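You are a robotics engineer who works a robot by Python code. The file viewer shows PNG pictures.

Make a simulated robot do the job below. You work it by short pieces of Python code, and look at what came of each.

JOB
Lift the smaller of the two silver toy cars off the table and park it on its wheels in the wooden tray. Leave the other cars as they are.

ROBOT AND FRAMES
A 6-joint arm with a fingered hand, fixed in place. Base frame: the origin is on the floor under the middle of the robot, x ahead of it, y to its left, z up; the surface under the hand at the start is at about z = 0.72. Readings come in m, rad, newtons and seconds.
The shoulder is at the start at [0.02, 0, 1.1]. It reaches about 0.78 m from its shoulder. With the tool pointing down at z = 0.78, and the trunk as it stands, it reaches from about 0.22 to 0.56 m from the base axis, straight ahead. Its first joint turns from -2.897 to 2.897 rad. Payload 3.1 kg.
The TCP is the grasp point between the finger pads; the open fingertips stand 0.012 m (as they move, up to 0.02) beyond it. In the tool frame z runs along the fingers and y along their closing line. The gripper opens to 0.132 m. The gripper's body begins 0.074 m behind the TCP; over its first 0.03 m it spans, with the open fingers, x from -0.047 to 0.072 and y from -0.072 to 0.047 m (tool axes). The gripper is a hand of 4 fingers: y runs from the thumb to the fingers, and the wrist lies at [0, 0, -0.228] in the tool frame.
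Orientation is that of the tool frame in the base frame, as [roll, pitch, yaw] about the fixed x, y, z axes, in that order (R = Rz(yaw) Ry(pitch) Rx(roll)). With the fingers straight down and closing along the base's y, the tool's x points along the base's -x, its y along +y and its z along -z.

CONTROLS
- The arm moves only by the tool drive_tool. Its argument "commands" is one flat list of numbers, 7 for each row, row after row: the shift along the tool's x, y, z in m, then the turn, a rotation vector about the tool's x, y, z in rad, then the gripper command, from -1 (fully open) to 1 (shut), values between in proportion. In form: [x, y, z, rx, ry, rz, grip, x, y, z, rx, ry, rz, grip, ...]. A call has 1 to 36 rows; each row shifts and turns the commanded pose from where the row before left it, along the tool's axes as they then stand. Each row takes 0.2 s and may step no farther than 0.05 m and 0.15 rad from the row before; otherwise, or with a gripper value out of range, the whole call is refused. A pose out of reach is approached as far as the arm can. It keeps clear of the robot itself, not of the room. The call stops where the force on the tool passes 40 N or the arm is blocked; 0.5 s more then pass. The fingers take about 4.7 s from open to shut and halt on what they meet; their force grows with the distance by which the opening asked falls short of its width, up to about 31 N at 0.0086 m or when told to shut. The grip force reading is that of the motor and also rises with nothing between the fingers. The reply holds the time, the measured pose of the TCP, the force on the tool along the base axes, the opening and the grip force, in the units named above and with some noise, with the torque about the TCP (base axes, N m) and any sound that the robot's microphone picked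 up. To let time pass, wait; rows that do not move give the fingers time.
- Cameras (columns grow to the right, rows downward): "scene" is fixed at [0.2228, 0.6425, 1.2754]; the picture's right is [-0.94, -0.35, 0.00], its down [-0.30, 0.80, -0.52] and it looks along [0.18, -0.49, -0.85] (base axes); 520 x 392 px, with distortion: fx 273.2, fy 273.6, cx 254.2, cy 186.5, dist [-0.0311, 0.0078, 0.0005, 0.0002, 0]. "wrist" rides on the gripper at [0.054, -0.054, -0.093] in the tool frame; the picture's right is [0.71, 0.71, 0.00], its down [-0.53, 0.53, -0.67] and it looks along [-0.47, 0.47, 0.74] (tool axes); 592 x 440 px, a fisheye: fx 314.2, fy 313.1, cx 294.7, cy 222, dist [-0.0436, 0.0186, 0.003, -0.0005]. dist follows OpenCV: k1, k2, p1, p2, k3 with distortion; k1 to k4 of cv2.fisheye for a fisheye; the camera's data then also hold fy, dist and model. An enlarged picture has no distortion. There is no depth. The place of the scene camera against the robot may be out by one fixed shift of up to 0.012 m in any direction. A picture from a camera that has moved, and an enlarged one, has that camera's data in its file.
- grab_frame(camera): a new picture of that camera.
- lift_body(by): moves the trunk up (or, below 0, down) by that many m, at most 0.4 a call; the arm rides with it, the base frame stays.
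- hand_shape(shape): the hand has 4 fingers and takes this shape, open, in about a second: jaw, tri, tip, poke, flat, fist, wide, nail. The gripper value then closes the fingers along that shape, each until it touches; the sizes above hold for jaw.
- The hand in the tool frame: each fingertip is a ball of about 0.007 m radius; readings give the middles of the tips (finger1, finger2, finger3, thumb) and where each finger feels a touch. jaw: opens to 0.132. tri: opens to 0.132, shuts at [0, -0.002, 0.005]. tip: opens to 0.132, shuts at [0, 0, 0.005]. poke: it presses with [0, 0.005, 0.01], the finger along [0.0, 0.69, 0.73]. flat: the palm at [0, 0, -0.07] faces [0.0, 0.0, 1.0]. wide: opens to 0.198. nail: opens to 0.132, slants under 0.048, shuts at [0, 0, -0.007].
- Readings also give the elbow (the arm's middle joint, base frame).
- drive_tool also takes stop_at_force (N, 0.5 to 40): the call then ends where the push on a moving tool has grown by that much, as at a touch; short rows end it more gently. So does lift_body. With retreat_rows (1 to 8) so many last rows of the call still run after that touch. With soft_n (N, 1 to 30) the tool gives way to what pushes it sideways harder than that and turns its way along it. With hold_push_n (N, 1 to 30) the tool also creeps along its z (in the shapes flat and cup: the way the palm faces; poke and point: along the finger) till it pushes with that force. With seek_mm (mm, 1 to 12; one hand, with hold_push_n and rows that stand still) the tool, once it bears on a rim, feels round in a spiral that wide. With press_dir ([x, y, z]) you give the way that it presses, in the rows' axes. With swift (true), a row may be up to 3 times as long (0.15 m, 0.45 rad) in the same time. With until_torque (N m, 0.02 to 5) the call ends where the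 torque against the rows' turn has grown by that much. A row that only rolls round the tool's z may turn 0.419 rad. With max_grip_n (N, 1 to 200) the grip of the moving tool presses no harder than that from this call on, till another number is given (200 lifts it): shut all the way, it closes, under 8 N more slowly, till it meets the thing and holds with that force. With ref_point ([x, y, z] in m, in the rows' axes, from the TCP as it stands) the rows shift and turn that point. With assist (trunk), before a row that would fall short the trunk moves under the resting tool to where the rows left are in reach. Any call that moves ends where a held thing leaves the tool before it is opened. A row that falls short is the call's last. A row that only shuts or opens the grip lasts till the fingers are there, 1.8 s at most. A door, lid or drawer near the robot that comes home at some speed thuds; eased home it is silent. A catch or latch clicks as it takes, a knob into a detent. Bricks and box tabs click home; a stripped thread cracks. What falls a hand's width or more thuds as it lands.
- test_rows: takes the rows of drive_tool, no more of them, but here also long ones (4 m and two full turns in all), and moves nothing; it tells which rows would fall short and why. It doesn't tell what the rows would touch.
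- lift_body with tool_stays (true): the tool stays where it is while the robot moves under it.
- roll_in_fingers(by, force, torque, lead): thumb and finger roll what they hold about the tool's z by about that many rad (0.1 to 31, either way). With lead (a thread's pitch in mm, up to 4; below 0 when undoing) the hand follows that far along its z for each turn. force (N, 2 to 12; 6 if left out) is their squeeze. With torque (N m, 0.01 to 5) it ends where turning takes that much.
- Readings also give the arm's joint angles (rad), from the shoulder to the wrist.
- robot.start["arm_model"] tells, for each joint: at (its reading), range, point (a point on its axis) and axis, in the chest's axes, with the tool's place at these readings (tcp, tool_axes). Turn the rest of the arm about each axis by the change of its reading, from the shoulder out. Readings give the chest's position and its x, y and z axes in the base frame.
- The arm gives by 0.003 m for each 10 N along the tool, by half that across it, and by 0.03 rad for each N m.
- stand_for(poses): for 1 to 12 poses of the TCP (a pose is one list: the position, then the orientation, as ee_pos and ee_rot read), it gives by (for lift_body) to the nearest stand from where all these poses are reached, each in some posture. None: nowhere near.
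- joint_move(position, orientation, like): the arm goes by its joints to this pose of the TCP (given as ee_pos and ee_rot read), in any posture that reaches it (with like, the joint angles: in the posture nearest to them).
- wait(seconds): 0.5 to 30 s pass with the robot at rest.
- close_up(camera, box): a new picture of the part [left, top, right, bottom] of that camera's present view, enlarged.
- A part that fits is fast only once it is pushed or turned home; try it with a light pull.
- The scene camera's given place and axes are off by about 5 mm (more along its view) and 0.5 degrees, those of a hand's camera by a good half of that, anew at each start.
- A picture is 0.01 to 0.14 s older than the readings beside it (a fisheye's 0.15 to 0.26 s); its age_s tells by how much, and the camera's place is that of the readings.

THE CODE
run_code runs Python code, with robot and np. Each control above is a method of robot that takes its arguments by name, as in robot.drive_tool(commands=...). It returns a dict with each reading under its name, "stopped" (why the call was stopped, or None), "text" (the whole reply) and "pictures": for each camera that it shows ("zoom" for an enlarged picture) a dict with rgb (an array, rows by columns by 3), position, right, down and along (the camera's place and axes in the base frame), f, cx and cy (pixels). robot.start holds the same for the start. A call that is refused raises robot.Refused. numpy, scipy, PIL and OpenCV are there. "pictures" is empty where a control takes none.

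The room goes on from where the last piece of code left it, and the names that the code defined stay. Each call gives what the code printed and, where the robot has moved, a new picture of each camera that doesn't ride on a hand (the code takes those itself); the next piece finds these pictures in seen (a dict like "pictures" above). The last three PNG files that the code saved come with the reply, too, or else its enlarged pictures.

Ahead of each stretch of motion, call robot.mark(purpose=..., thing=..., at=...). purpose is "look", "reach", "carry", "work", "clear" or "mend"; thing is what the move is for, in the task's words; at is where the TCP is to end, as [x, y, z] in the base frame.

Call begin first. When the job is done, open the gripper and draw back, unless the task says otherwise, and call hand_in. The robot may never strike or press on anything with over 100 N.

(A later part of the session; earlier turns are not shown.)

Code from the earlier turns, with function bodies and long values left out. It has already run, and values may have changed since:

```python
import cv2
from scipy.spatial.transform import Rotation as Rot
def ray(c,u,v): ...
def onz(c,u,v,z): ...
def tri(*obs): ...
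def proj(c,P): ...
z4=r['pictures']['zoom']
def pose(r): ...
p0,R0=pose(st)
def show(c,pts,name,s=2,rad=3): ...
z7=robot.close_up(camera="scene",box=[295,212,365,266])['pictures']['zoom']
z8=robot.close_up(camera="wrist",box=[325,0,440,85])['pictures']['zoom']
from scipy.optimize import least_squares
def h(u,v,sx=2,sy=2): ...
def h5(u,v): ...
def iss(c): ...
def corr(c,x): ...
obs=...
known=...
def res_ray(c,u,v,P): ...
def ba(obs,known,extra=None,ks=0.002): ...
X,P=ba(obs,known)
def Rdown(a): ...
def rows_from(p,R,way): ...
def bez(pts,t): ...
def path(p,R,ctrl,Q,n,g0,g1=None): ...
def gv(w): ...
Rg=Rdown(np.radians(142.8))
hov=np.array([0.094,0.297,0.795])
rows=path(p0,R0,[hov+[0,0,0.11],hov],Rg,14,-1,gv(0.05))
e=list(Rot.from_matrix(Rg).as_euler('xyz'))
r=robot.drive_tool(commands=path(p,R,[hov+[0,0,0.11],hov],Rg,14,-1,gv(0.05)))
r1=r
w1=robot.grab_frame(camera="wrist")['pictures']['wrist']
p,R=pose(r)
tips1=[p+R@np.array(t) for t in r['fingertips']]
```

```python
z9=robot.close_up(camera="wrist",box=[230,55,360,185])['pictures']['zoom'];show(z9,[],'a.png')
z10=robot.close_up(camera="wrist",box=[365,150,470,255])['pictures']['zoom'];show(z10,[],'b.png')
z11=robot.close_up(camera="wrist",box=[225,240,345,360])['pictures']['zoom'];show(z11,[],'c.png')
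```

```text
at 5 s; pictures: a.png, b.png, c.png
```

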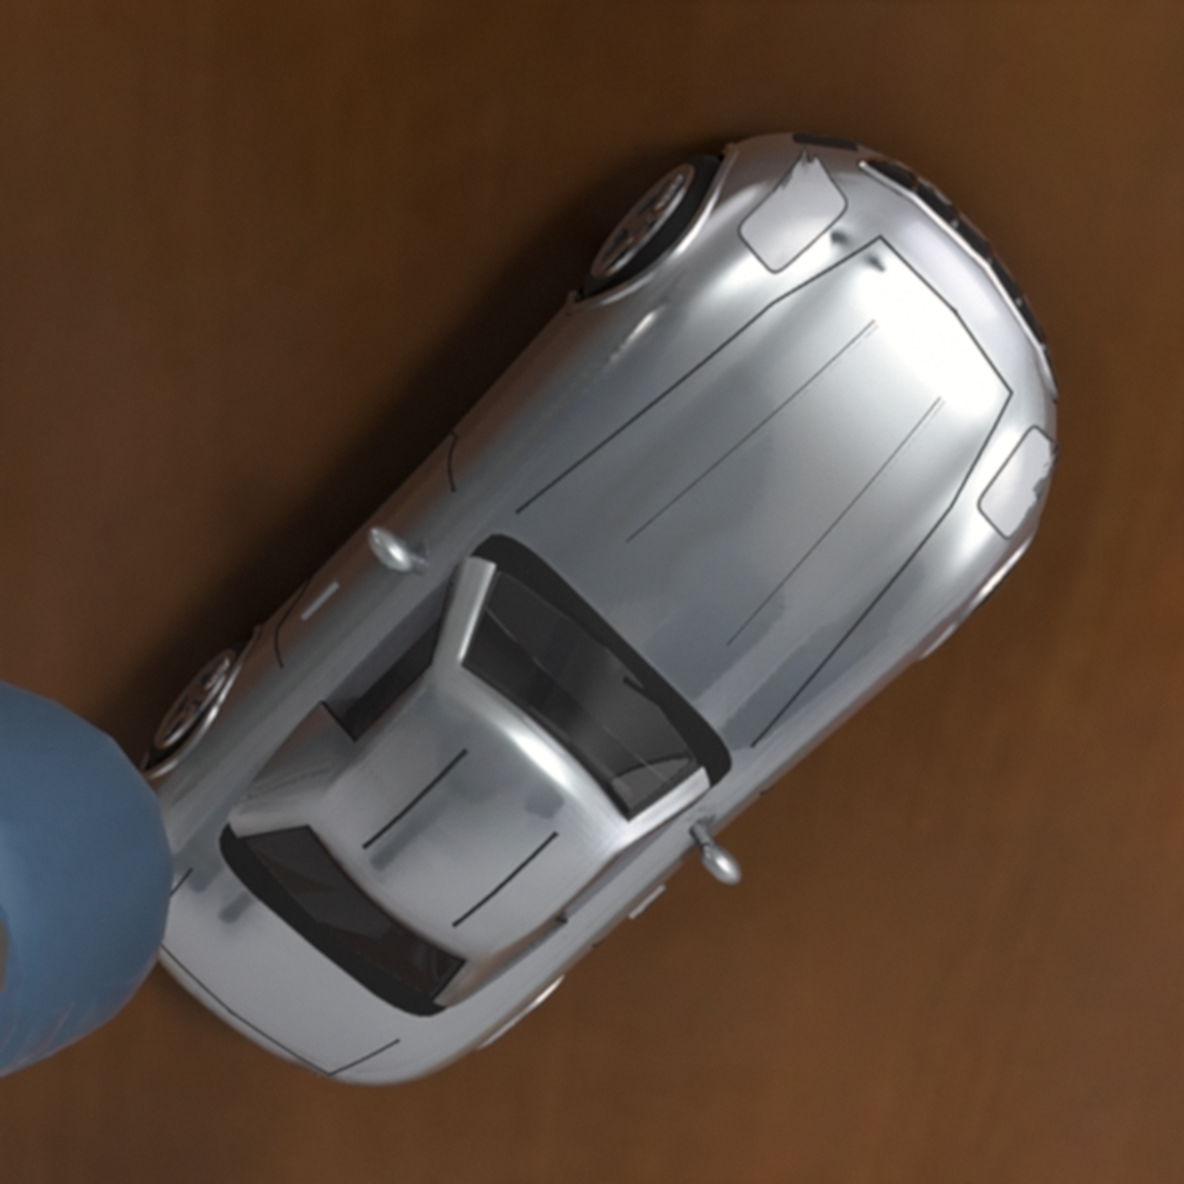

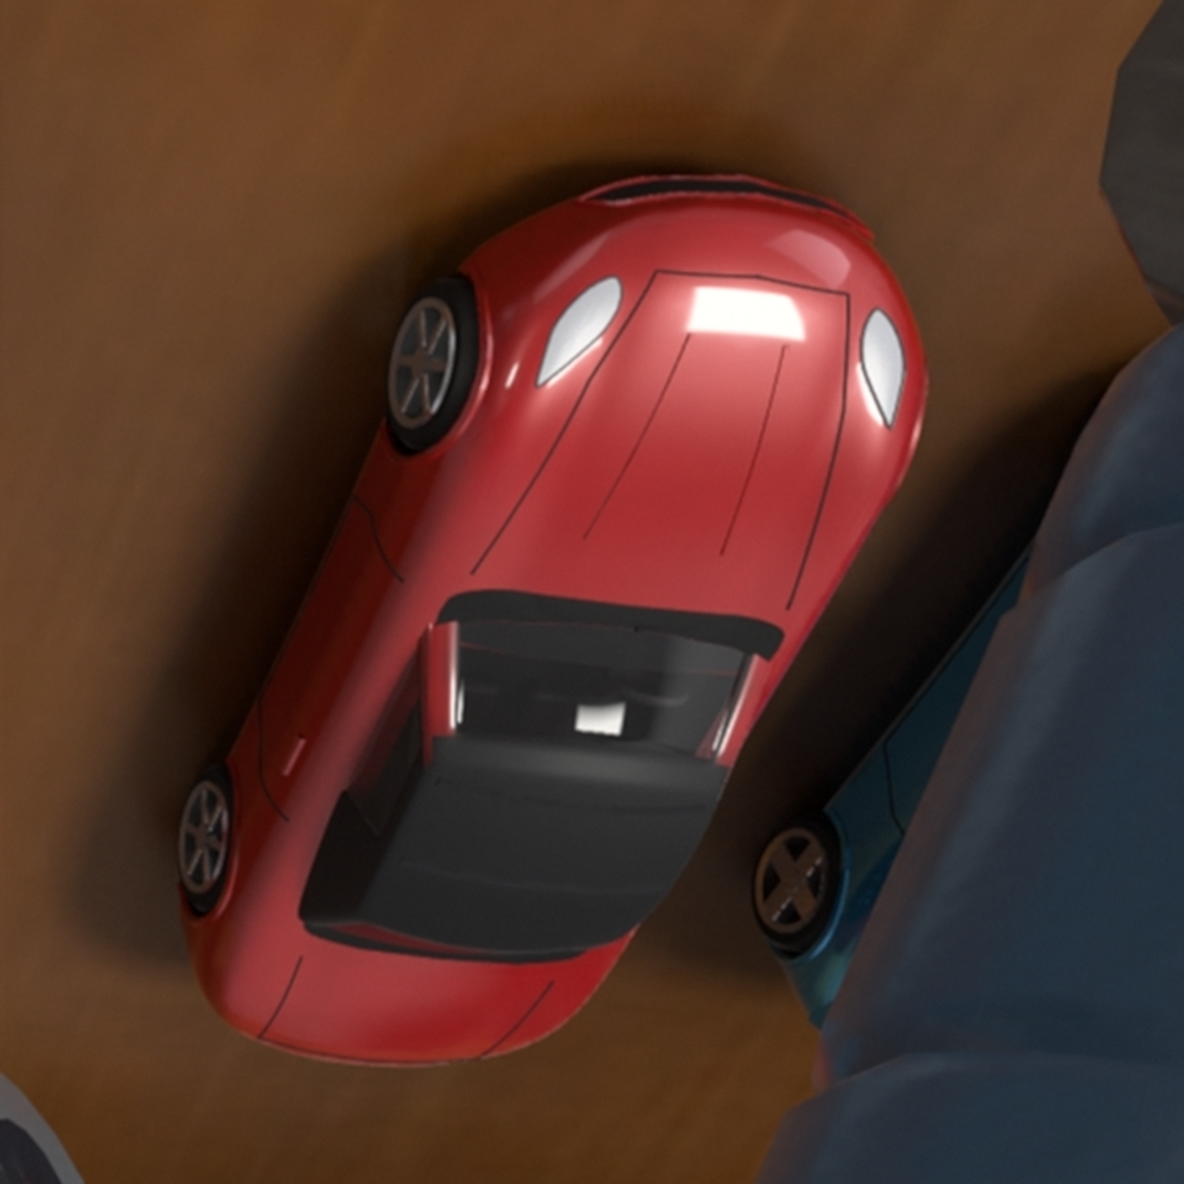

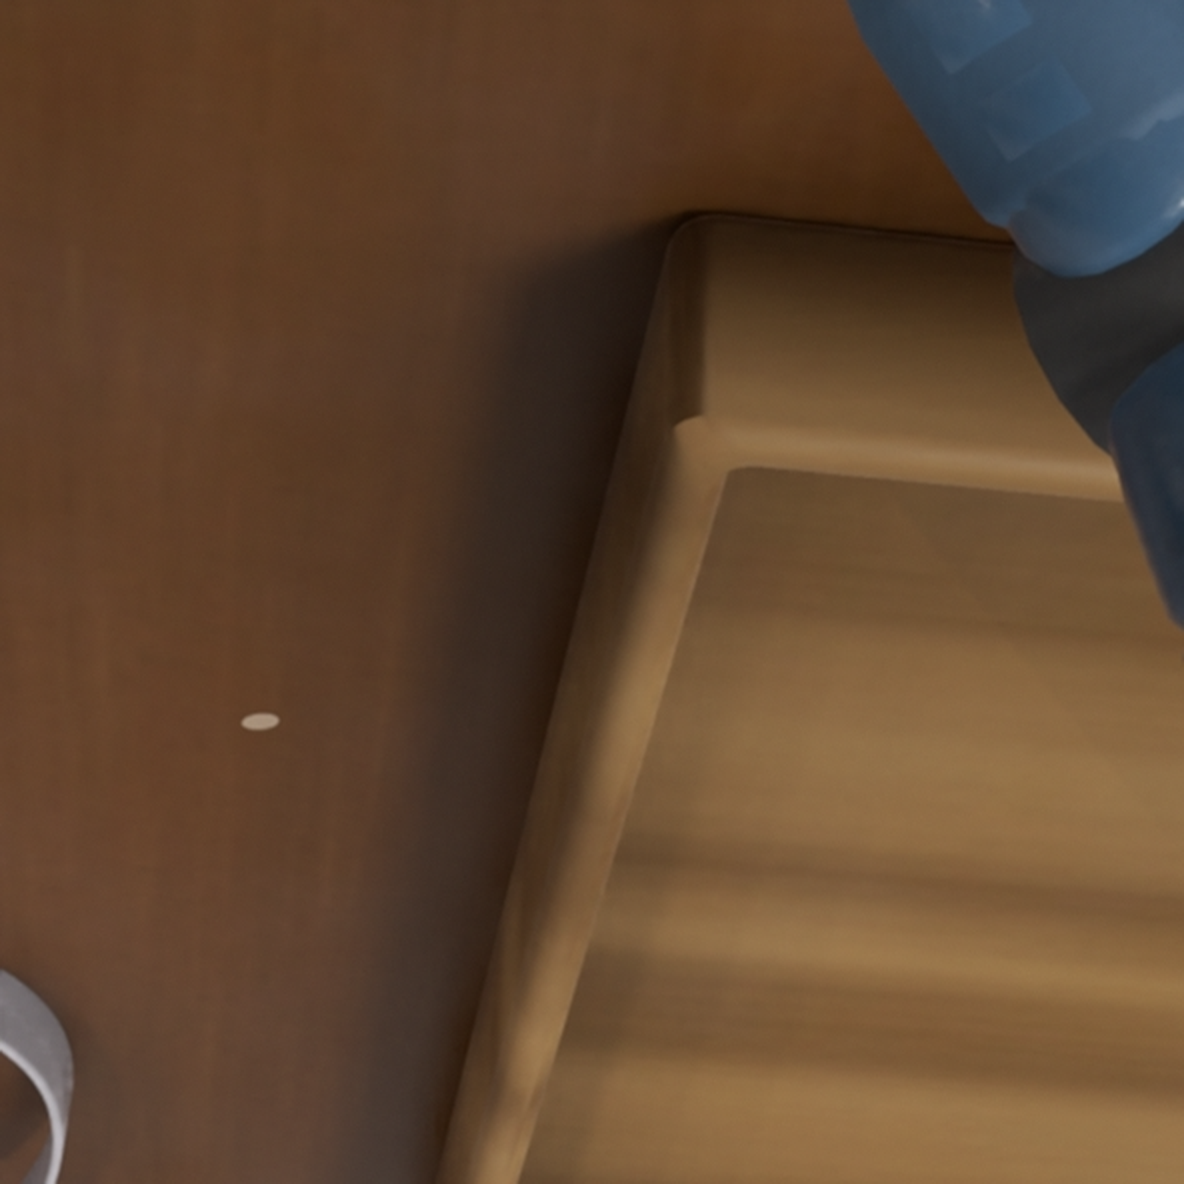

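```python
obs['crumb'].append((z11,*h(260,721)))
obs['tA'].append((z11,*h(708,445)))
obs['rl1'].append((z10,*h(580,328)))
obs['rl2'].append((z10,*h(883,363)))
obs['rt3']=[(z7,*h(381,136)),(z8,*h(210,449)),(z10,*h(301,957))]
obs['rt4']=[(z7,*h(349,255)),(z8,*h(326,614)),(z10,*h(552,982))]
obs['bw']=[(z8,*h(444,738)),(z10,*h(793,880))]
obs['rw']=[(z8,*h(177,369)),(z10,*h(203,838))]
obs['m1']=[(z4,*h(425,429)),(z9,*h(720,863))]
obs['m2']=[(z4,*h(642,292)),(z9,*h(391,549))]
obs['h1']=[(z4,*h(700,654)),(z9,*h(1011,392))]
obs['h2']=[(z4,*h(790,595)),(z9,*h(881,236))]
obs['r1f']=[(z4,*h(486,323)),(z9,*h(556,833))]
obs['r1r']=[(z4,*h(420,253)),(z9,*h(455,925))]
obs['r2f']=[(z4,*h(546,287)),(z9,*h(466,750))]
obs['r2r']=[(z4,*h(479,217)),(z9,*h(364,847))]
obs['k1']=[(z4,*h(237,175)),(z9,*h(330,1074))]
obs['dh1']=[(z4,*h(363,395)),(z9,*h(647,902))]
kn=known+[(w1,*h(441,292),tips1[3]),(w1,*h(663,470),tips1[1]),(w1,*h(1048,100),tips1[0])]
X,P=ba(obs,kn)
for a,b in [('m1','m2'),('h1','h2'),('r1f','r2f'),('r1r','r2r')]: print(a,(P[a]+P[b])/2,np.linalg.norm(P[a]-P[b]))
d=(P['h1']+P['h2']-P['r1r']-P['r2r'])/2;ang=np.arctan2(d[1],d[0]);print(np.degrees(ang))
c4=corr(z4,X);c9=corr(z9,X)
zw=P['rw'][2]
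W=[onz(c4,*h(253,324),zw),onz(c4,*h(542,641),zw),onz(c9,*h(196,705),zw),onz(c9,*h(643,222),zw)];print(W,np.mean(W,0))
```

```text
cost 16.932928101179275 [ 0.0046  0.0106  0.0038 -0.0102  0.0096  0.0005] [ 0.0021  0.0001  0.0059 -0.002  -0.0007 -0.0007]
crumb [0.3082 0.2799 0.721 ] [0.0011 0.0011 0.0014]
tA [0.2171 0.3177 0.7427] [0.0011 0.001  0.0015]
tB [0.222  0.5102 0.7424] [0.0011 0.001  0.0017]
tC [0.4727 0.5017 0.7415] [0.0019 0.0015 0.0017]
rl1 [0.1084 0.3796 0.7323] [0.0007 0.0006 0.0013]
rl2 [0.1084 0.4004 0.7323] [0.0007 0.0006 0.0013]
rt1 [0.1724 0.3813 0.7349] [0.0008 0.0007 0.0014]
rt2 [0.1723 0.3992 0.7345] [0.0008 0.0007 0.0014]
bl1 [0.1121 0.4305 0.7339] [0.0008 0.0006 0.0014]
bl2 [0.1137 0.4505 0.7339] [0.0008 0.0006 0.0015]
bm1 [0.131  0.4241 0.7384] [0.0008 0.0006 0.0014]
bm2 [0.1334 0.4541 0.7384] [0.0008 0.0006 0.0014]
rt3 [0.1616 0.3802 0.7364] [0.0008 0.0007 0.0012]
rt4 [0.1615 0.4    0.7365] [0.0008 0.0006 0.0013]
bw [0.158  0.4217 0.7259] [0.0008 0.0007 0.0014]
rw [0.1595 0.3742 0.7263] [0.0008 0.0007 0.0013]
m1 [0.099  0.3092 0.736 ] [0.0008 0.0007 0.0013]
m2 [0.0808 0.2853 0.736 ] [0.0009 0.0008 0.0014]
h1 [0.0679 0.322  0.7315] [0.0008 0.0007 0.0014]
h2 [0.0603 0.3122 0.7315] [0.0008 0.0007 0.0014]
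r1f [0.0962 0.2976 0.7403] [0.0008 0.0007 0.0013]
r1r [0.1038 0.2917 0.7402] [0.0009 0.0007 0.0013]
r2f [0.0912 0.2912 0.7404] [0.0009 0.0007 0.0014]
r2r [0.0989 0.2852 0.7402] [0.0009 0.0008 0.0014]
k1 [0.1218 0.2838 0.7325] [0.0009 0.0008 0.0013]
dh1 [0.1048 0.305  0.7322] [0.0009 0.0007 0.0013]
m1 [0.0899 0.2972 0.736 ] 0.03004373700831028
h1 [0.0641 0.3171 0.7315] 0.012354951706638102
r1f [0.0937 0.2944 0.7403] 0.008106558541975213
r1r [0.1014 0.2885 0.7402] 0.008123880449415935
142.4704750564367
[array([0.1158, 0.2969, 0.7263]), array([0.0817, 0.323 , 0.7263]), array([0.0972, 0.2726, 0.7263]), array([0.0628, 0.2986, 0.7263])] [0.0894 0.2978 0.7263]
at 5 s; pictures: none, as the robot has not moved
```

```python
Rg=Rdown(np.radians(142.6))
G=np.array([0.0897,0.2975,0.7362])+0.0018*Rg[:,1]
robot.mark(purpose="reach",thing="the smaller silver toy car",at=[float(v) for v in G])
p,R=pose(r1)
r=robot.drive_tool(commands=path(p,R,[G+[0,0,0.035],G],Rg,10,gv(0.05)),stop_at_force=4);print(r['text'],G)
r2=r
w2=robot.grab_frame(camera="wrist")['pictures']['wrist']
p,R=pose(r);tips2=[p+R@np.array(t) for t in r['fingertips']];print(tips2,(tips2[1]+tips2[3])/2)
show(corr(w2,X),tips2+[P[k] for k in ['m1','m2','h1','h2','r1r','r2r']],'a.png')
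```

```text
t: 8.0
ee_pos: [0.0917, 0.299, 0.7362]
ee_rot: [-3.138, -0.002, 2.49]
ft_force: [-0.2, -0.1, -0.3]
wrist_torque: [0.02, 0.05, 0.0]
width: 0.0507
grasp_force: 0.2
shape: tip
fingertips: [[0.0948, 0.0005, -0.0076], [-0.0004, 0.0313, 0.0049], [-0.0954, 0.0004, -0.008], [0.0004, -0.0323, 0.0048]]
joint angles: [-1.333, 0.96, 0.0, 2.077, 0.038, 0.108, 0.375]
elbow: [0.0783, 0.2399, 1.2306]
joints allow a turn about the tool's z of: [2.618, -3.491]
trunk travel left (down, up): [-0.225, 0.161]
chest position: [0.0004, 0.0018, 1.0994]
chest axes: [[1.0, 0.0, -0.0004], [0.0, 1.0, -0.0018], [0.0004, 0.0018, 1.0]] [0.0908 0.2989 0.7362]
[array([0.0167, 0.3569, 0.744 ]), array([0.111 , 0.3236, 0.7312]), array([0.1678, 0.2415, 0.744 ]), array([0.0718, 0.2736, 0.7315])] [0.0914 0.2986 0.7314]
at 8 s; pictures: scene, a.png
```

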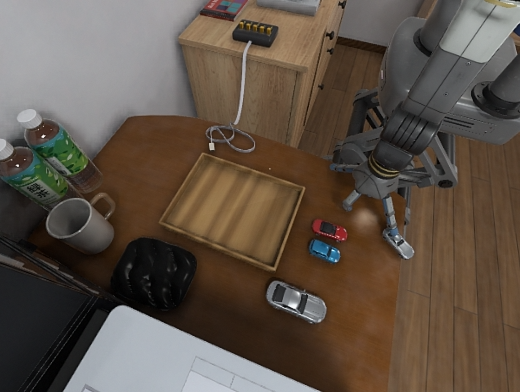

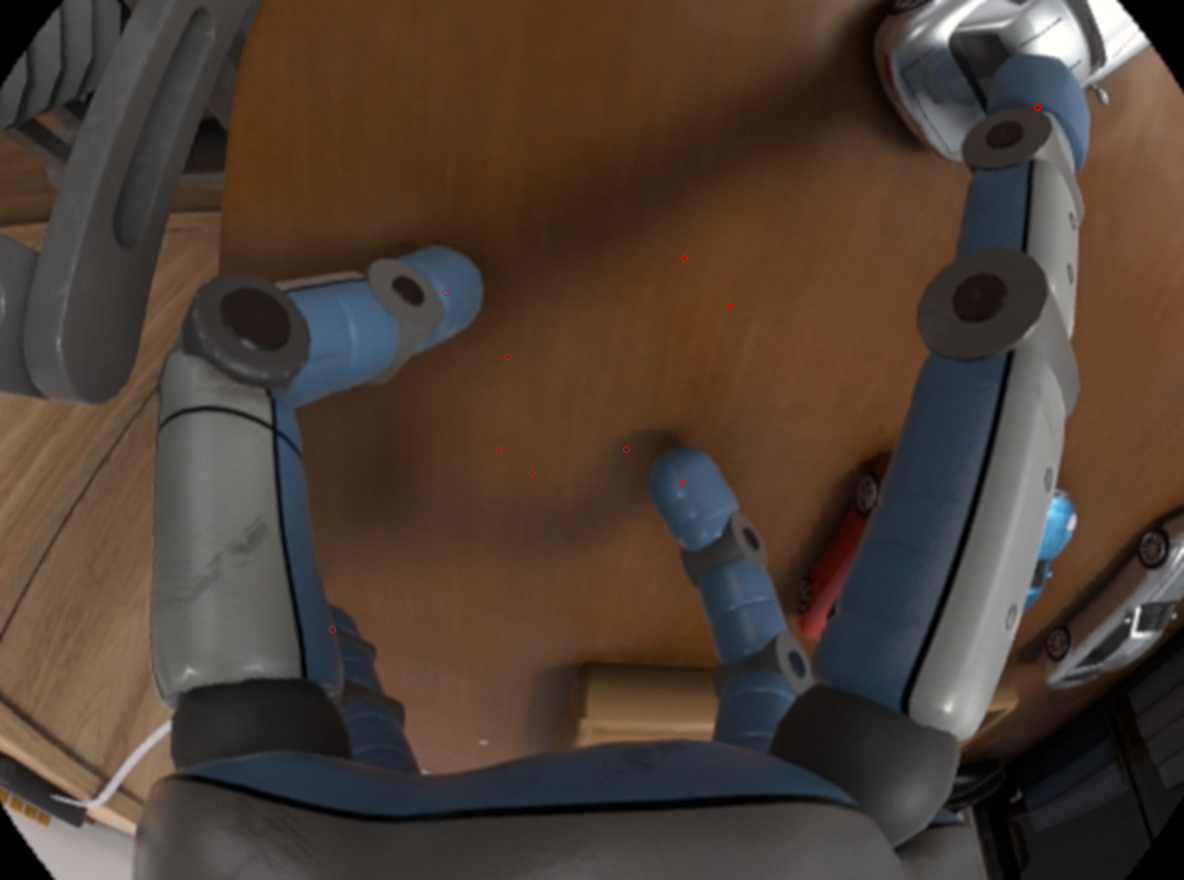

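```python
z12=robot.close_up(camera="scene",box=[370,218,428,262])['pictures']['zoom'];show(z12,[],'a.png')
z13=robot.close_up(camera="scene",box=[300,170,450,283])['pictures']['zoom'];show(corr(z13,X),tips2,'b.png')
rr=robot.close_up(camera="wrist",box=[420,0,592,120]);z14=rr['pictures']['zoom'];show(z14,[],'c.png');print(rr['text'])
```

```text
1.06 times; it has an f, cx and cy of its own
at 8 s; pictures: a.png, b.png, c.png
```

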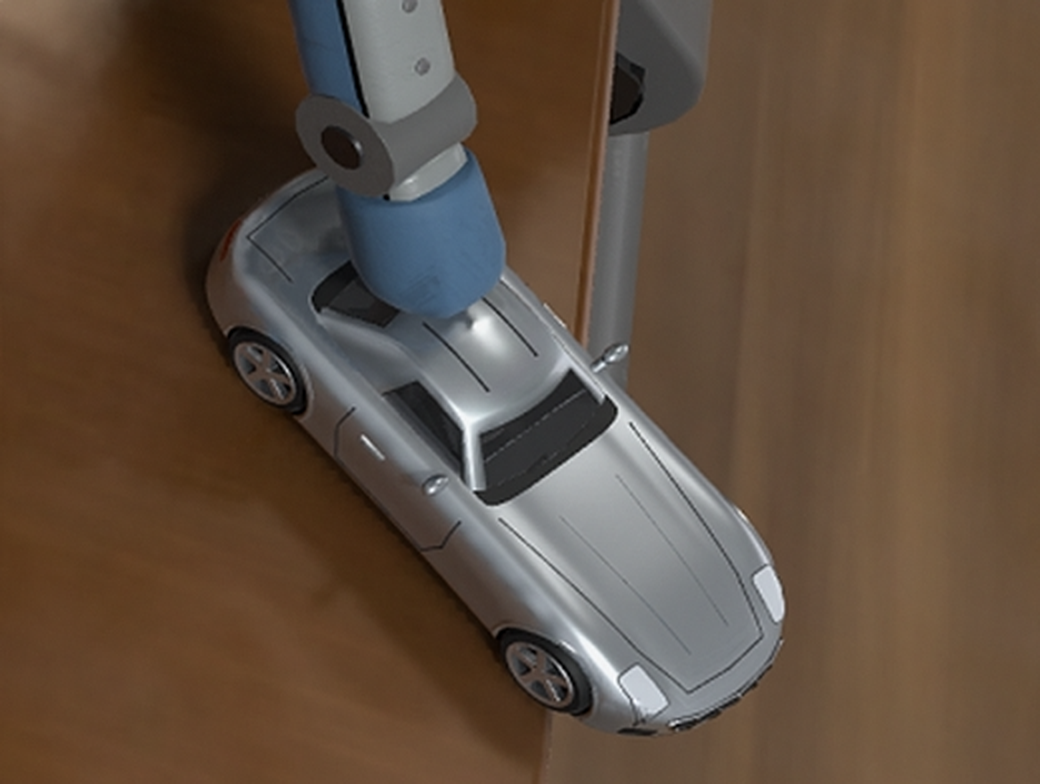

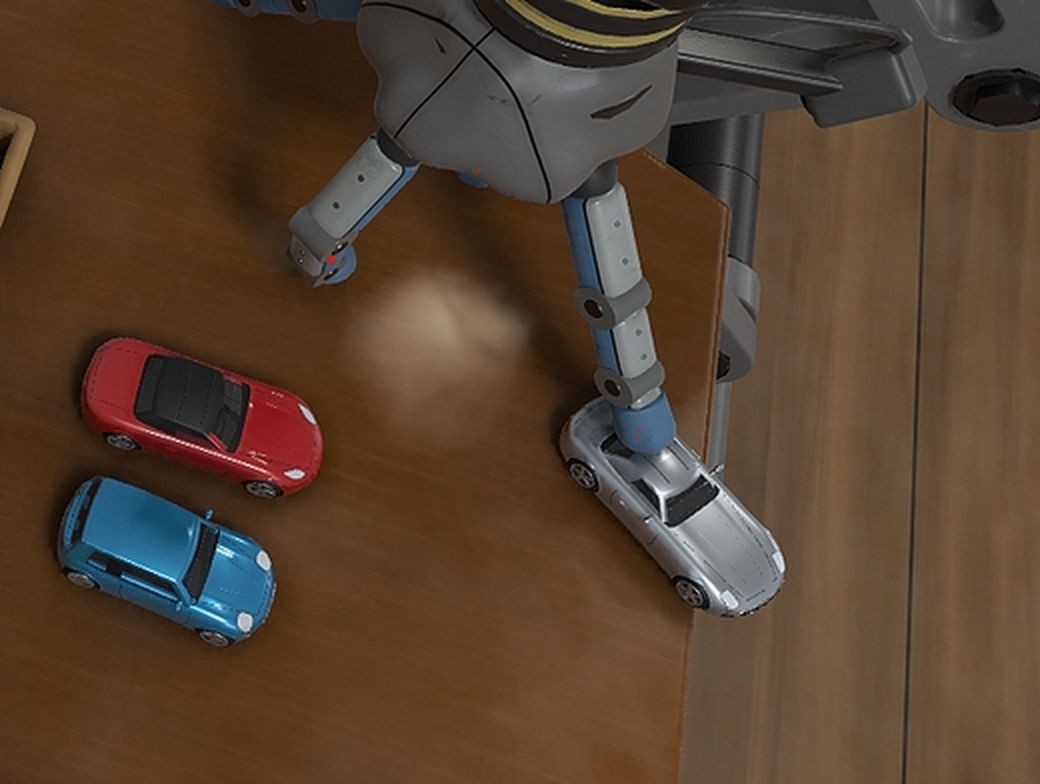

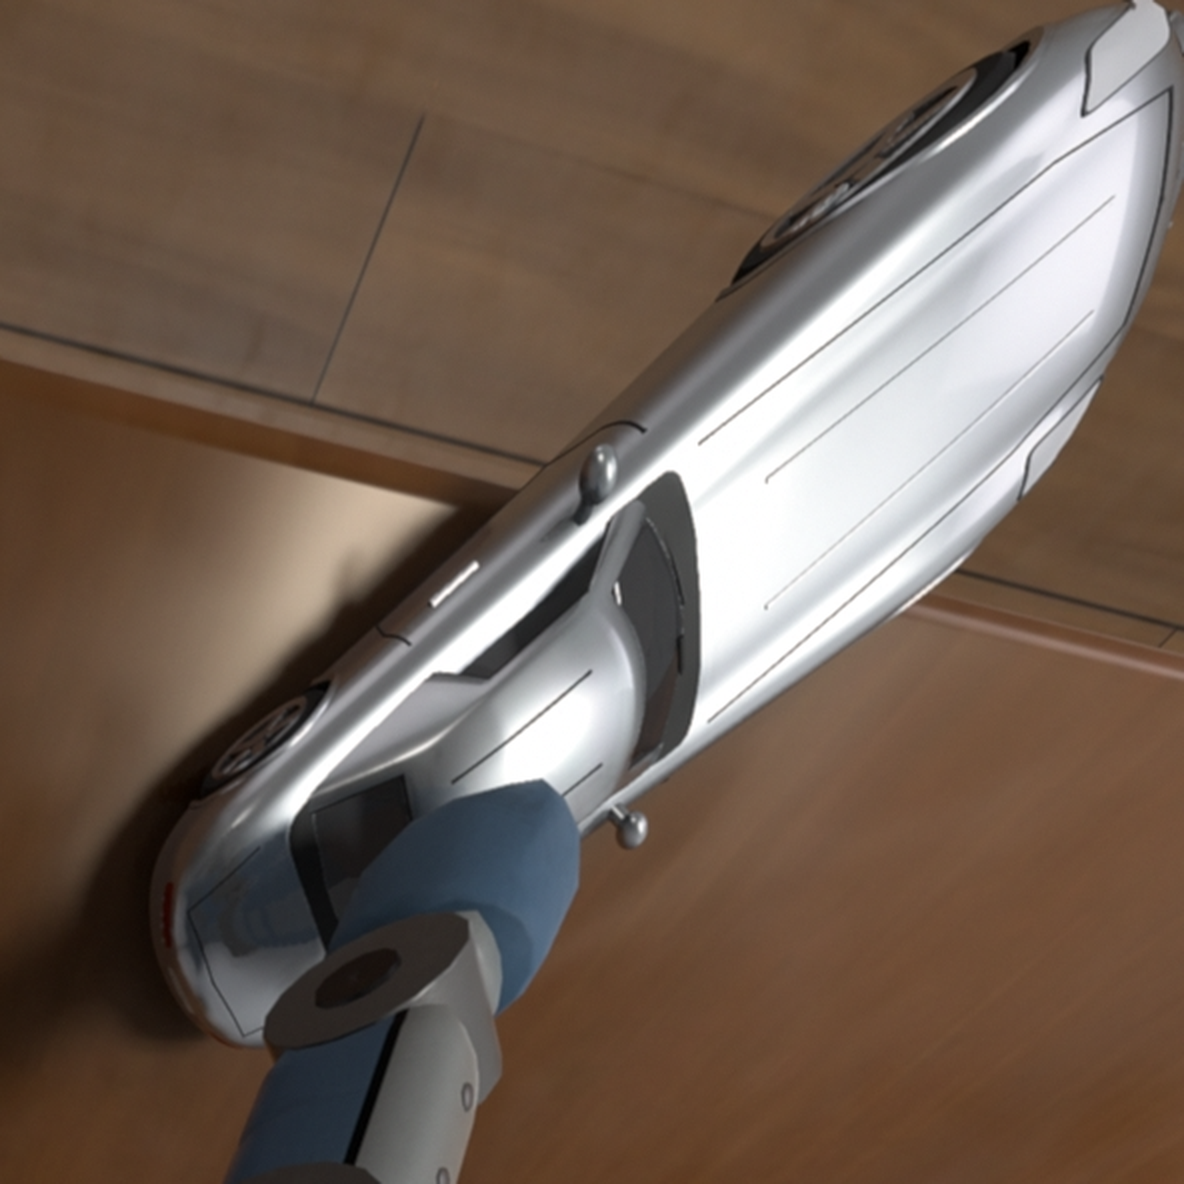

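```python
c12=corr(z12,X);c14=corr(z14,X);c13=corr(z13,X)
o2={'m1':[(c12,*h(434,485)),(c14,*h(632,829))],'m2':[(c12,*h(616,354)),(c14,*h(599,472))],
'h2':[(c12,*h(763,636)),(c14,*h(1171,90))],'h1':[(c12,*h(689,692))],
'r1f':[(c12,*h(488,391)),(c14,*h(601,766))],'r1r':[(c12,*h(426,323))],
'r2f':[(c12,*h(537,356)),(c14,*h(591,671))],'r2r':[(c14,*h(454,782))],'k1':[(c12,*h(248,236)),(c14,*h(245,1035))],'dh1':[(c12,*h(372,447))]}
for k,v in o2.items():
    if len(v)>1: q,e=tri(*v);print(k,q,q-P[k],np.array(e))
C0=np.array([0.0894,0.2978,0.7263])
def fitcar(o2,x0):
    def f(x):
        Q=Rot.from_rotvec(x[3:]).as_matrix()
        return np.concatenate([res_ray(c,u,v,x[:3]+Q@(P[k]-C0)) for k in o2 for c,u,v in o2[k]])*1000
    s=least_squares(f,x0);print('centre',s.x[:3],'rot deg',np.degrees(s.x[3:]),'rms',np.sqrt(np.mean(s.fun**2)));return s.x
xc=fitcar(o2,np.r_[0,.36,.726,0,0,0])
print('edge scene',[onz(c13,*h(*q),.721) for q in [(728,210),(712,400),(691,620),(679,780)]])
print('edge scene z12',[onz(c12,*h(*q),.721) for q in [(612,10),(584,320),(548,740)]])
print('edge wrist',[onz(c14,*h(*q),.721) for q in [(0,358),(500,485),(0,385),(480,507),(940,597),(1180,655),(1180,678)]])
print('tip1',tips2[0], 'in car frame',Rg.T@(tips2[0]-xc[:3]))
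for k in ['r1r','r1f','k1','h1','m1']:print(k,Rg.T@(P[k]-C0))
rr=robot.close_up(camera="scene",box=[370,218,428,262]);z15=rr['pictures']['zoom'];show(z15,[],'a.png');print(rr.keys())
print(np.abs(cv2.GaussianBlur(z15['rgb'],(5,5),0).astype(int)-cv2.GaussianBlur(z12['rgb'],(5,5),0)).max())
print(robot.grab_frame(camera='wrist')['text'])
```

```text
m1 [0.0079 0.3782 0.7346] [-0.0912  0.0691 -0.0014] [0.0003 0.0003]
m2 [-0.0104  0.3545  0.7347] [-0.0911  0.0692 -0.0012] [0.0005 0.0005]
h2 [-0.0307  0.3813  0.7303] [-0.091   0.0691 -0.0012] [0.0006 0.0006]
r1f [0.0051 0.3668 0.7392] [-0.0911  0.0692 -0.0011] [0.0004 0.0004]
r2f [0.0001 0.3604 0.7392] [-0.0911  0.0692 -0.0012] [0.0004 0.0004]
k1 [0.0305 0.3529 0.7316] [-0.0912  0.0691 -0.0009] [0.0001 0.0001]
centre [-0.0017  0.3669  0.7252] rot deg [-0.0618 -0.1089  0.1416] rms 0.2512330640108931
edge scene [array([-0.0122,  0.2522,  0.721 ]), array([-0.0128,  0.3243,  0.721 ]), array([-0.0127,  0.3986,  0.721 ]), array([-0.0135,  0.4469,  0.721 ])]
edge scene z12 [array([-0.0126,  0.3003,  0.721 ]), array([-0.0127,  0.3438,  0.721 ]), array([-0.0131,  0.3979,  0.721 ])]
edge wrist [array([-0.0125,  0.3075,  0.721 ]), array([-0.0126,  0.3556,  0.721 ]), array([-0.0113,  0.308 ,  0.721 ]), array([-0.0113,  0.3548,  0.721 ]), array([-0.0127,  0.4042,  0.721 ]), array([-0.0128,  0.4333,  0.721 ]), array([-0.0116,  0.4358,  0.721 ])]
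tip1 [0.0167 0.3569 0.744 ] in car frame [-0.0207  0.0032 -0.0188]
r1r [-0.0152  0.0039 -0.0139]
r1f [-0.0055  0.0039 -0.014 ]
k1 [-0.0342  0.0086 -0.0062]
h1 [ 0.0318  0.0061 -0.0052]
m1 [-0.0008  0.0149 -0.0097]
dict_keys(['stopped', 'text', '8.72 times; it has an f, cx and cy of its own', 'pictures'])
2
taken
at 8 s; pictures: a.png
```

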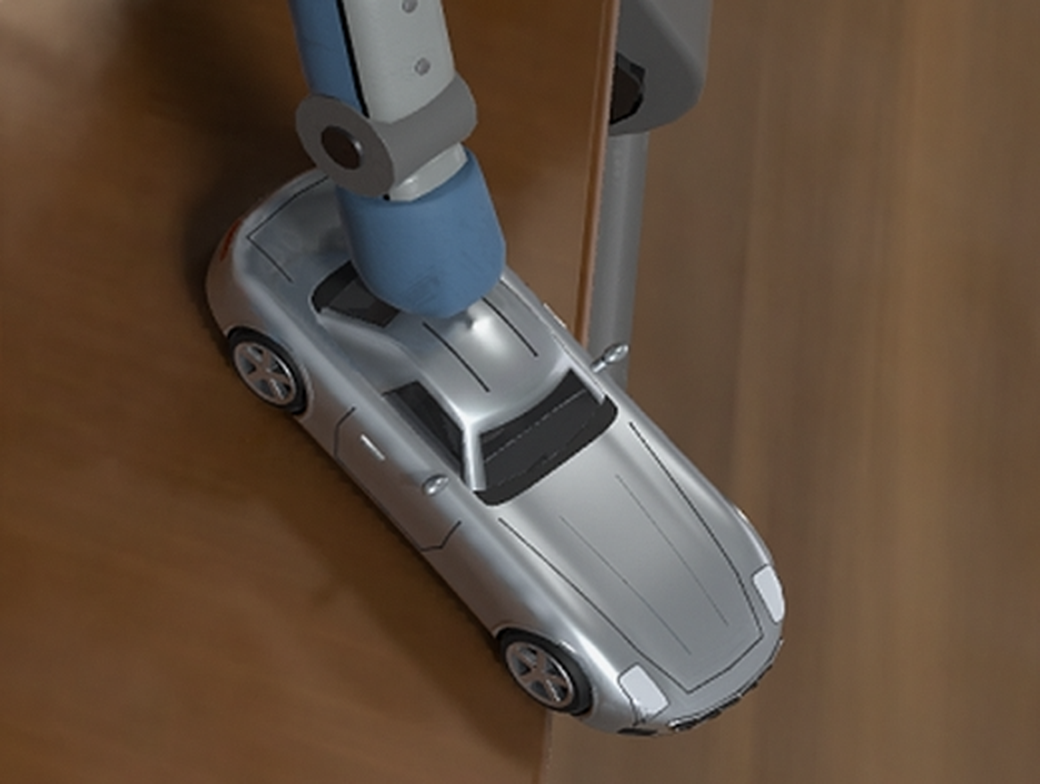

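```python
G=np.array([-0.0017,0.3669,0.7358])-0.002*Rg[:,0]+0.002*Rg[:,1]
H=G+[0,0,0.028]
p,R=pose(r2)
rows=path(p,R,[p-0.012*Rg[:,0]+[0,0,0.05],H+[0,0,0.03],H],Rg,14,gv(0.05))
t=robot.test_rows(commands=rows+[0,0,0.028,0,0,0,gv(.05)])['text'];print(t)
if 'every row is in reach' in t:
    robot.mark(purpose="mend",thing="the smaller silver toy car",at=[float(v) for v in G])
    r=robot.drive_tool(commands=rows);print(r['text'],H)
    r3=r
    w3=robot.grab_frame(camera="wrist")['pictures']['wrist']
    p,R=pose(r);tips3=[p+R@np.array(t) for t in r['fingertips']];print(tips3,(tips3[1]+tips3[3])/2)
    pts=[xc[:3]+P[k]-C0 for k in ['m1','m2','h1','h2','r1r','r2r','r1f','r2f']]
    show(corr(w3,X),tips3+pts,'a.png')
    z16=robot.close_up(camera="wrist",box=[215,75,380,240])['pictures']['zoom'];show(corr(z16,X),pts,'b.png')
```

```text
every row is in reach
fingertips at the last pose, as now bent (base frame): [[-0.074, 0.425, 0.743], [0.02, 0.392, 0.73], [0.077, 0.31, 0.743], [-0.018, 0.342, 0.73]]
t: 11.1
ee_pos: [0.0007, 0.3682, 0.7642]
ee_rot: [3.136, -0.002, 2.49]
ft_force: [-0.5, -0.4, -0.2]
wrist_torque: [0.01, 0.02, -0.03]
width: 0.0507
grasp_force: 0.1
shape: tip
fingertips: [[0.0948, 0.0005, -0.0076], [-0.0004, 0.0313, 0.0049], [-0.0954, 0.0004, -0.008], [0.0004, -0.0323, 0.0048]]
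joint angles: [-1.623, 0.939, 0.0, 1.855, -0.009, 0.339, 0.712]
elbow: [0.007, 0.2418, 1.2366]
joints allow a turn about the tool's z of: [2.269, -3.665]
trunk travel left (down, up): [-0.225, 0.161]
chest position: [-0.0003, 0.0017, 1.0999]
chest axes: [[1.0, 0.0, -0.0001], [0.0, 1.0, -0.0019], [0.0001, 0.0019, 1.0]] [0.0011 0.3673 0.7638]
[array([-0.0744,  0.426 ,  0.772 ]), array([0.02  , 0.3929, 0.7595]), array([0.0768, 0.3106, 0.772 ]), array([-0.0192,  0.3428,  0.7592])] [0.0004 0.3678 0.7593]
at 11 s; pictures: scene, a.png, b.png
```

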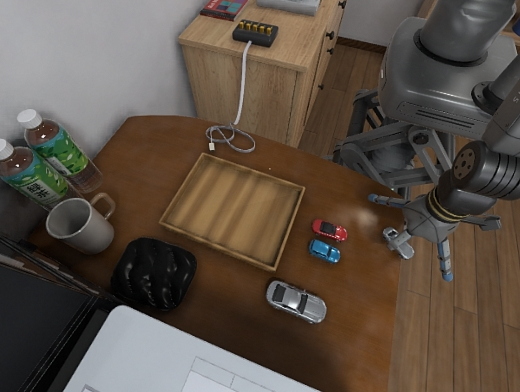

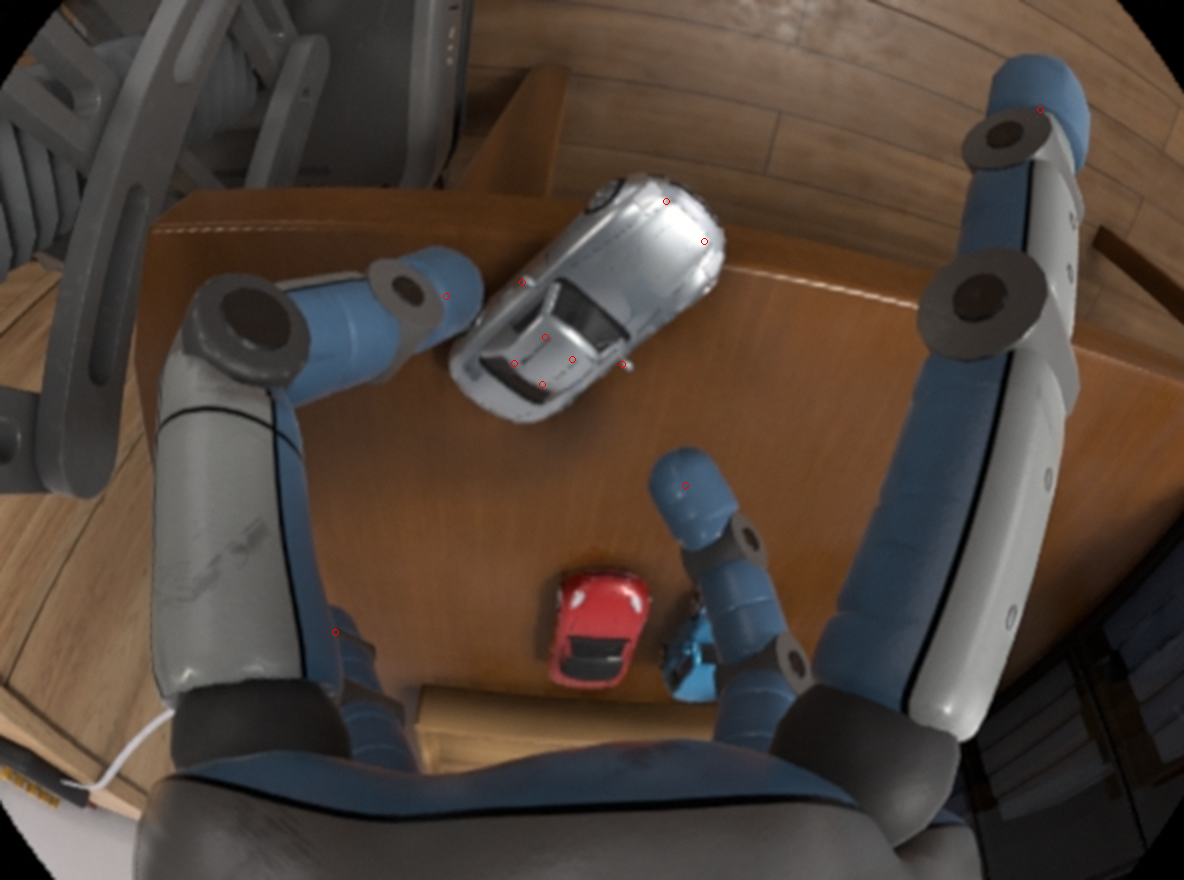

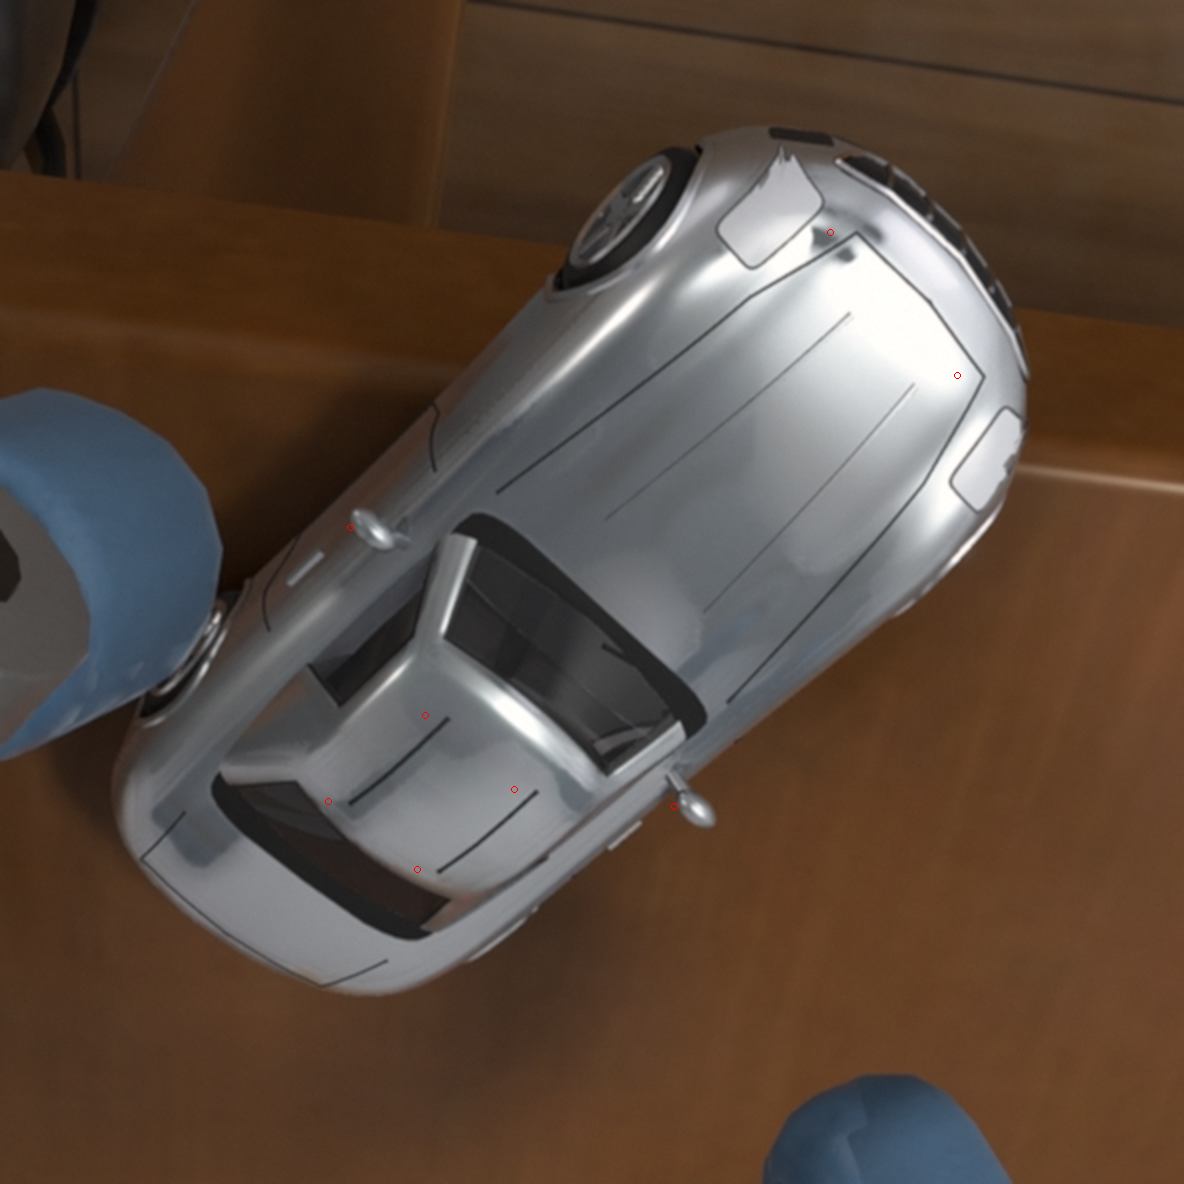

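```python
G=np.array([0.0006,0.3688,0.7356])
robot.mark(purpose="reach",thing="the smaller silver toy car",at=[float(v) for v in G])
p,R=pose(r3)
r=robot.drive_tool(commands=path(p,Rg,[G],Rg,7,gv(0.05)),stop_at_force=3);print(r['text'],G)
r4=r
w4=robot.grab_frame(camera="wrist")['pictures']['wrist']
p,R=pose(r);tips4=[p+R@np.array(t) for t in r['fingertips']];print(tips4,(tips4[1]+tips4[3])/2)
show(corr(w4,X),tips4+pts,'a.png')
z17=robot.close_up(camera="wrist",box=[195,95,390,290])['pictures']['zoom'];show(corr(z17,X),pts+tips4,'b.png')
```

```text
t: 12.9
ee_pos: [0.0005, 0.368, 0.735]
ee_rot: [3.137, 0.001, 2.49]
ft_force: [-0.3, 0.9, 0.6]
wrist_torque: [-0.01, -0.01, 0.03]
width: 0.0507
grasp_force: 0.1
shape: tip
fingertips: [[0.0948, 0.0005, -0.0076], [-0.0004, 0.0313, 0.0049], [-0.0954, 0.0004, -0.008], [0.0004, -0.0323, 0.0048]]
joint angles: [-1.623, 1.035, 0.0, 1.803, -0.009, 0.3, 0.714]
elbow: [0.0028, 0.2525, 1.212]
joints allow a turn about the tool's z of: [2.269, -3.665]
trunk travel left (down, up): [-0.225, 0.161]
chest position: [-0.0004, 0.0018, 1.0999]
chest axes: [[1.0, 0.0, 0.0], [0.0, 1.0, -0.002], [0.0, 0.002, 1.0]] [0.0006 0.3688 0.7356]
[array([-0.0746,  0.4259,  0.7425]), array([0.0198, 0.3927, 0.7302]), array([0.0766, 0.3104, 0.7431]), array([-0.0194,  0.3426,  0.7301])] [0.0002 0.3676 0.7301]
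at 13 s; pictures: scene, a.png, b.png
```

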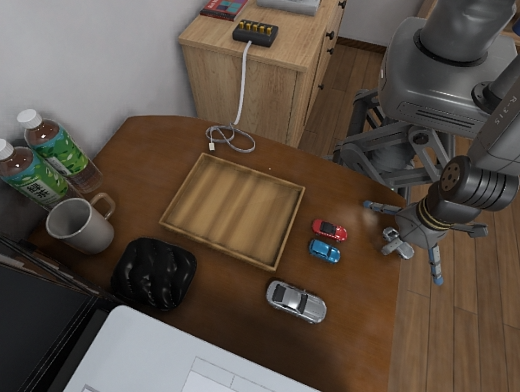

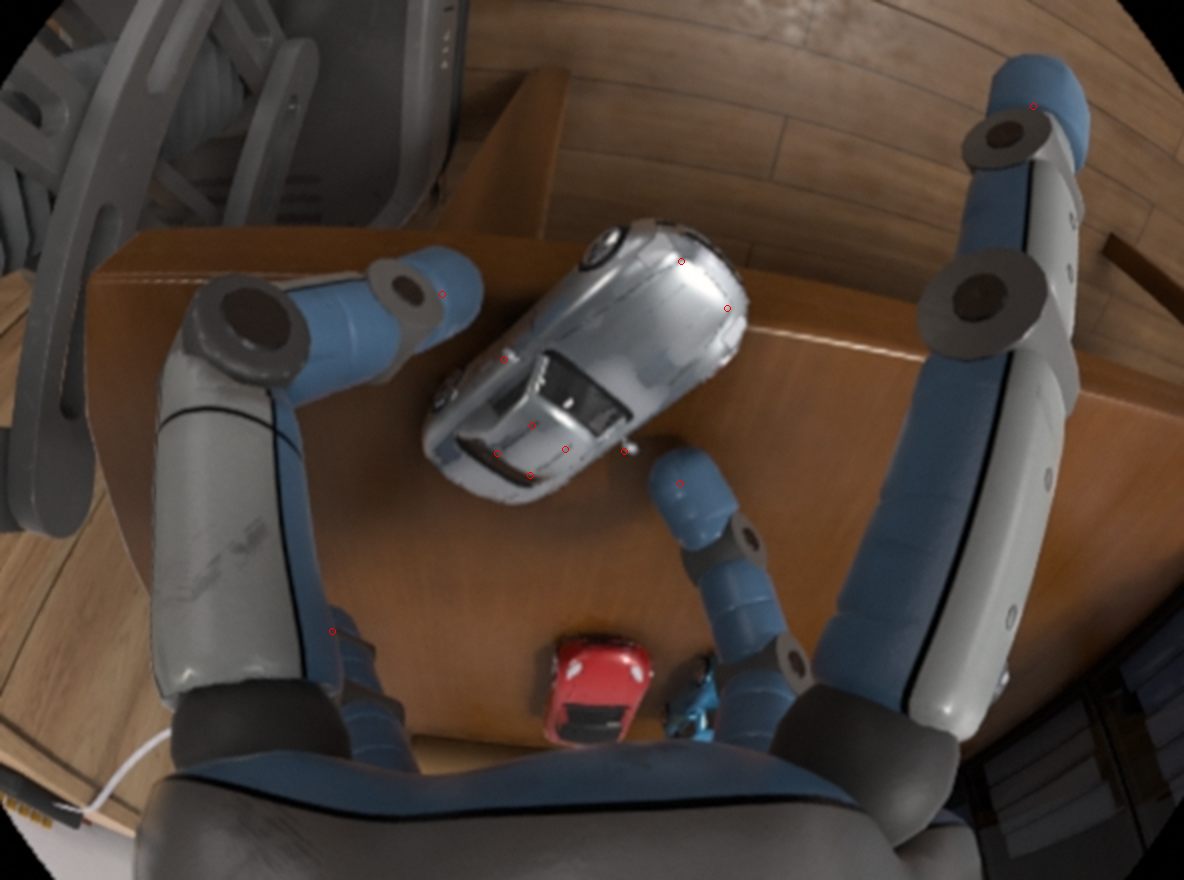

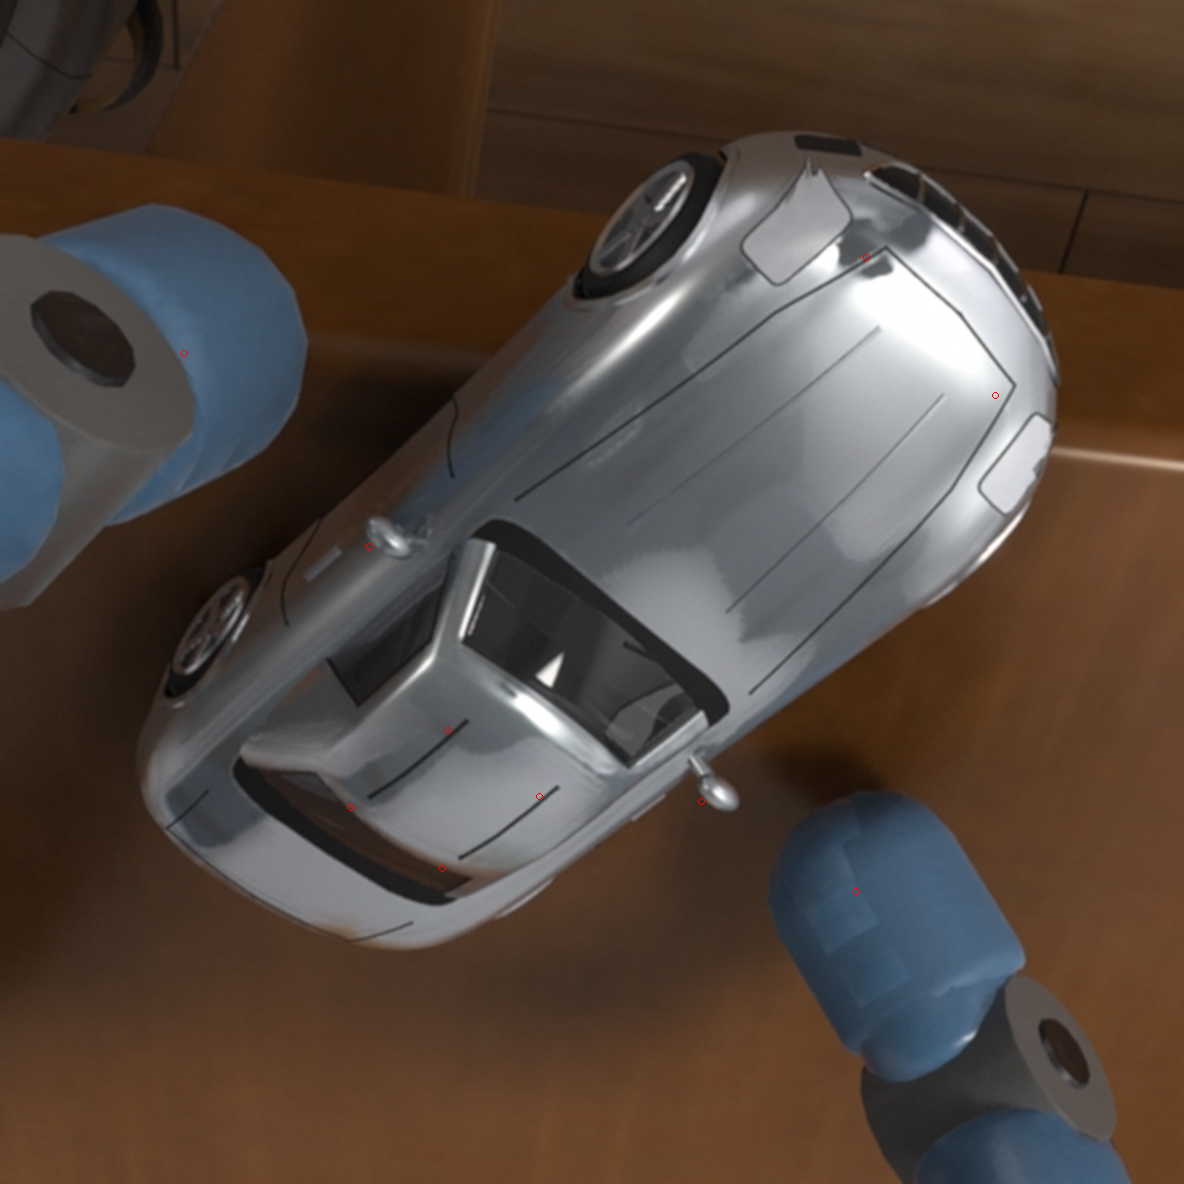

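```python
r=robot.drive_tool(commands=[0,0,0,0,0,0,1]*2,max_grip_n=7.5);print(r['text'])
r5=r
w5=robot.grab_frame(camera="wrist")['pictures']['wrist']
p,R=pose(r);tips5=[p+R@np.array(t) for t in r['fingertips']];print(tips5,(tips5[1]+tips5[3])/2)
show(corr(w5,X),tips5,'a.png')
z18=robot.close_up(camera="wrist",box=[195,95,390,290])['pictures']['zoom'];show(corr(z18,X),pts+tips5,'b.png')
z19=robot.close_up(camera="scene",box=[365,213,433,264])['pictures']['zoom'];show(z19,[],'c.png')
```

```text
t: 15.0
ee_pos: [0.0005, 0.368, 0.7354]
ee_rot: [3.137, 0.0, 2.49]
ft_force: [-0.3, 0.6, 0.2]
mean force: [0.13, -0.11, 0.42]
wrist_torque: [0.01, 0.0, 0.01]
width: 0.0269
grasp_force: 7.6
shape: tip
fingertips: [[0.0825, 0.0003, 0.0008], [0.0, 0.0192, 0.0055], [-0.082, -0.0002, 0.0015], [-0.0004, -0.0205, 0.0045]]
touch: [-, [0.0, 0.0138, 0.0052], -, [0.0002, -0.0161, 0.006]]
joint angles: [-1.623, 1.033, 0.0, 1.805, -0.009, 0.3, 0.712]
elbow: [0.0028, 0.2525, 1.212]
joints allow a turn about the tool's z of: [2.269, -3.665]
trunk travel left (down, up): [-0.225, 0.161]
chest position: [-0.0004, 0.0017, 1.0999]
chest axes: [[1.0, 0.0, 0.0], [0.0, 1.0, -0.0019], [0.0, 0.0019, 1.0]]
[array([-0.0649,  0.4183,  0.7346]), array([0.0122, 0.3833, 0.73  ]), array([0.0656, 0.3181, 0.7339]), array([-0.0116,  0.3515,  0.7308])] [0.0003 0.3674 0.7304]
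at 15 s; pictures: scene, a.png, b.png, c.png
```

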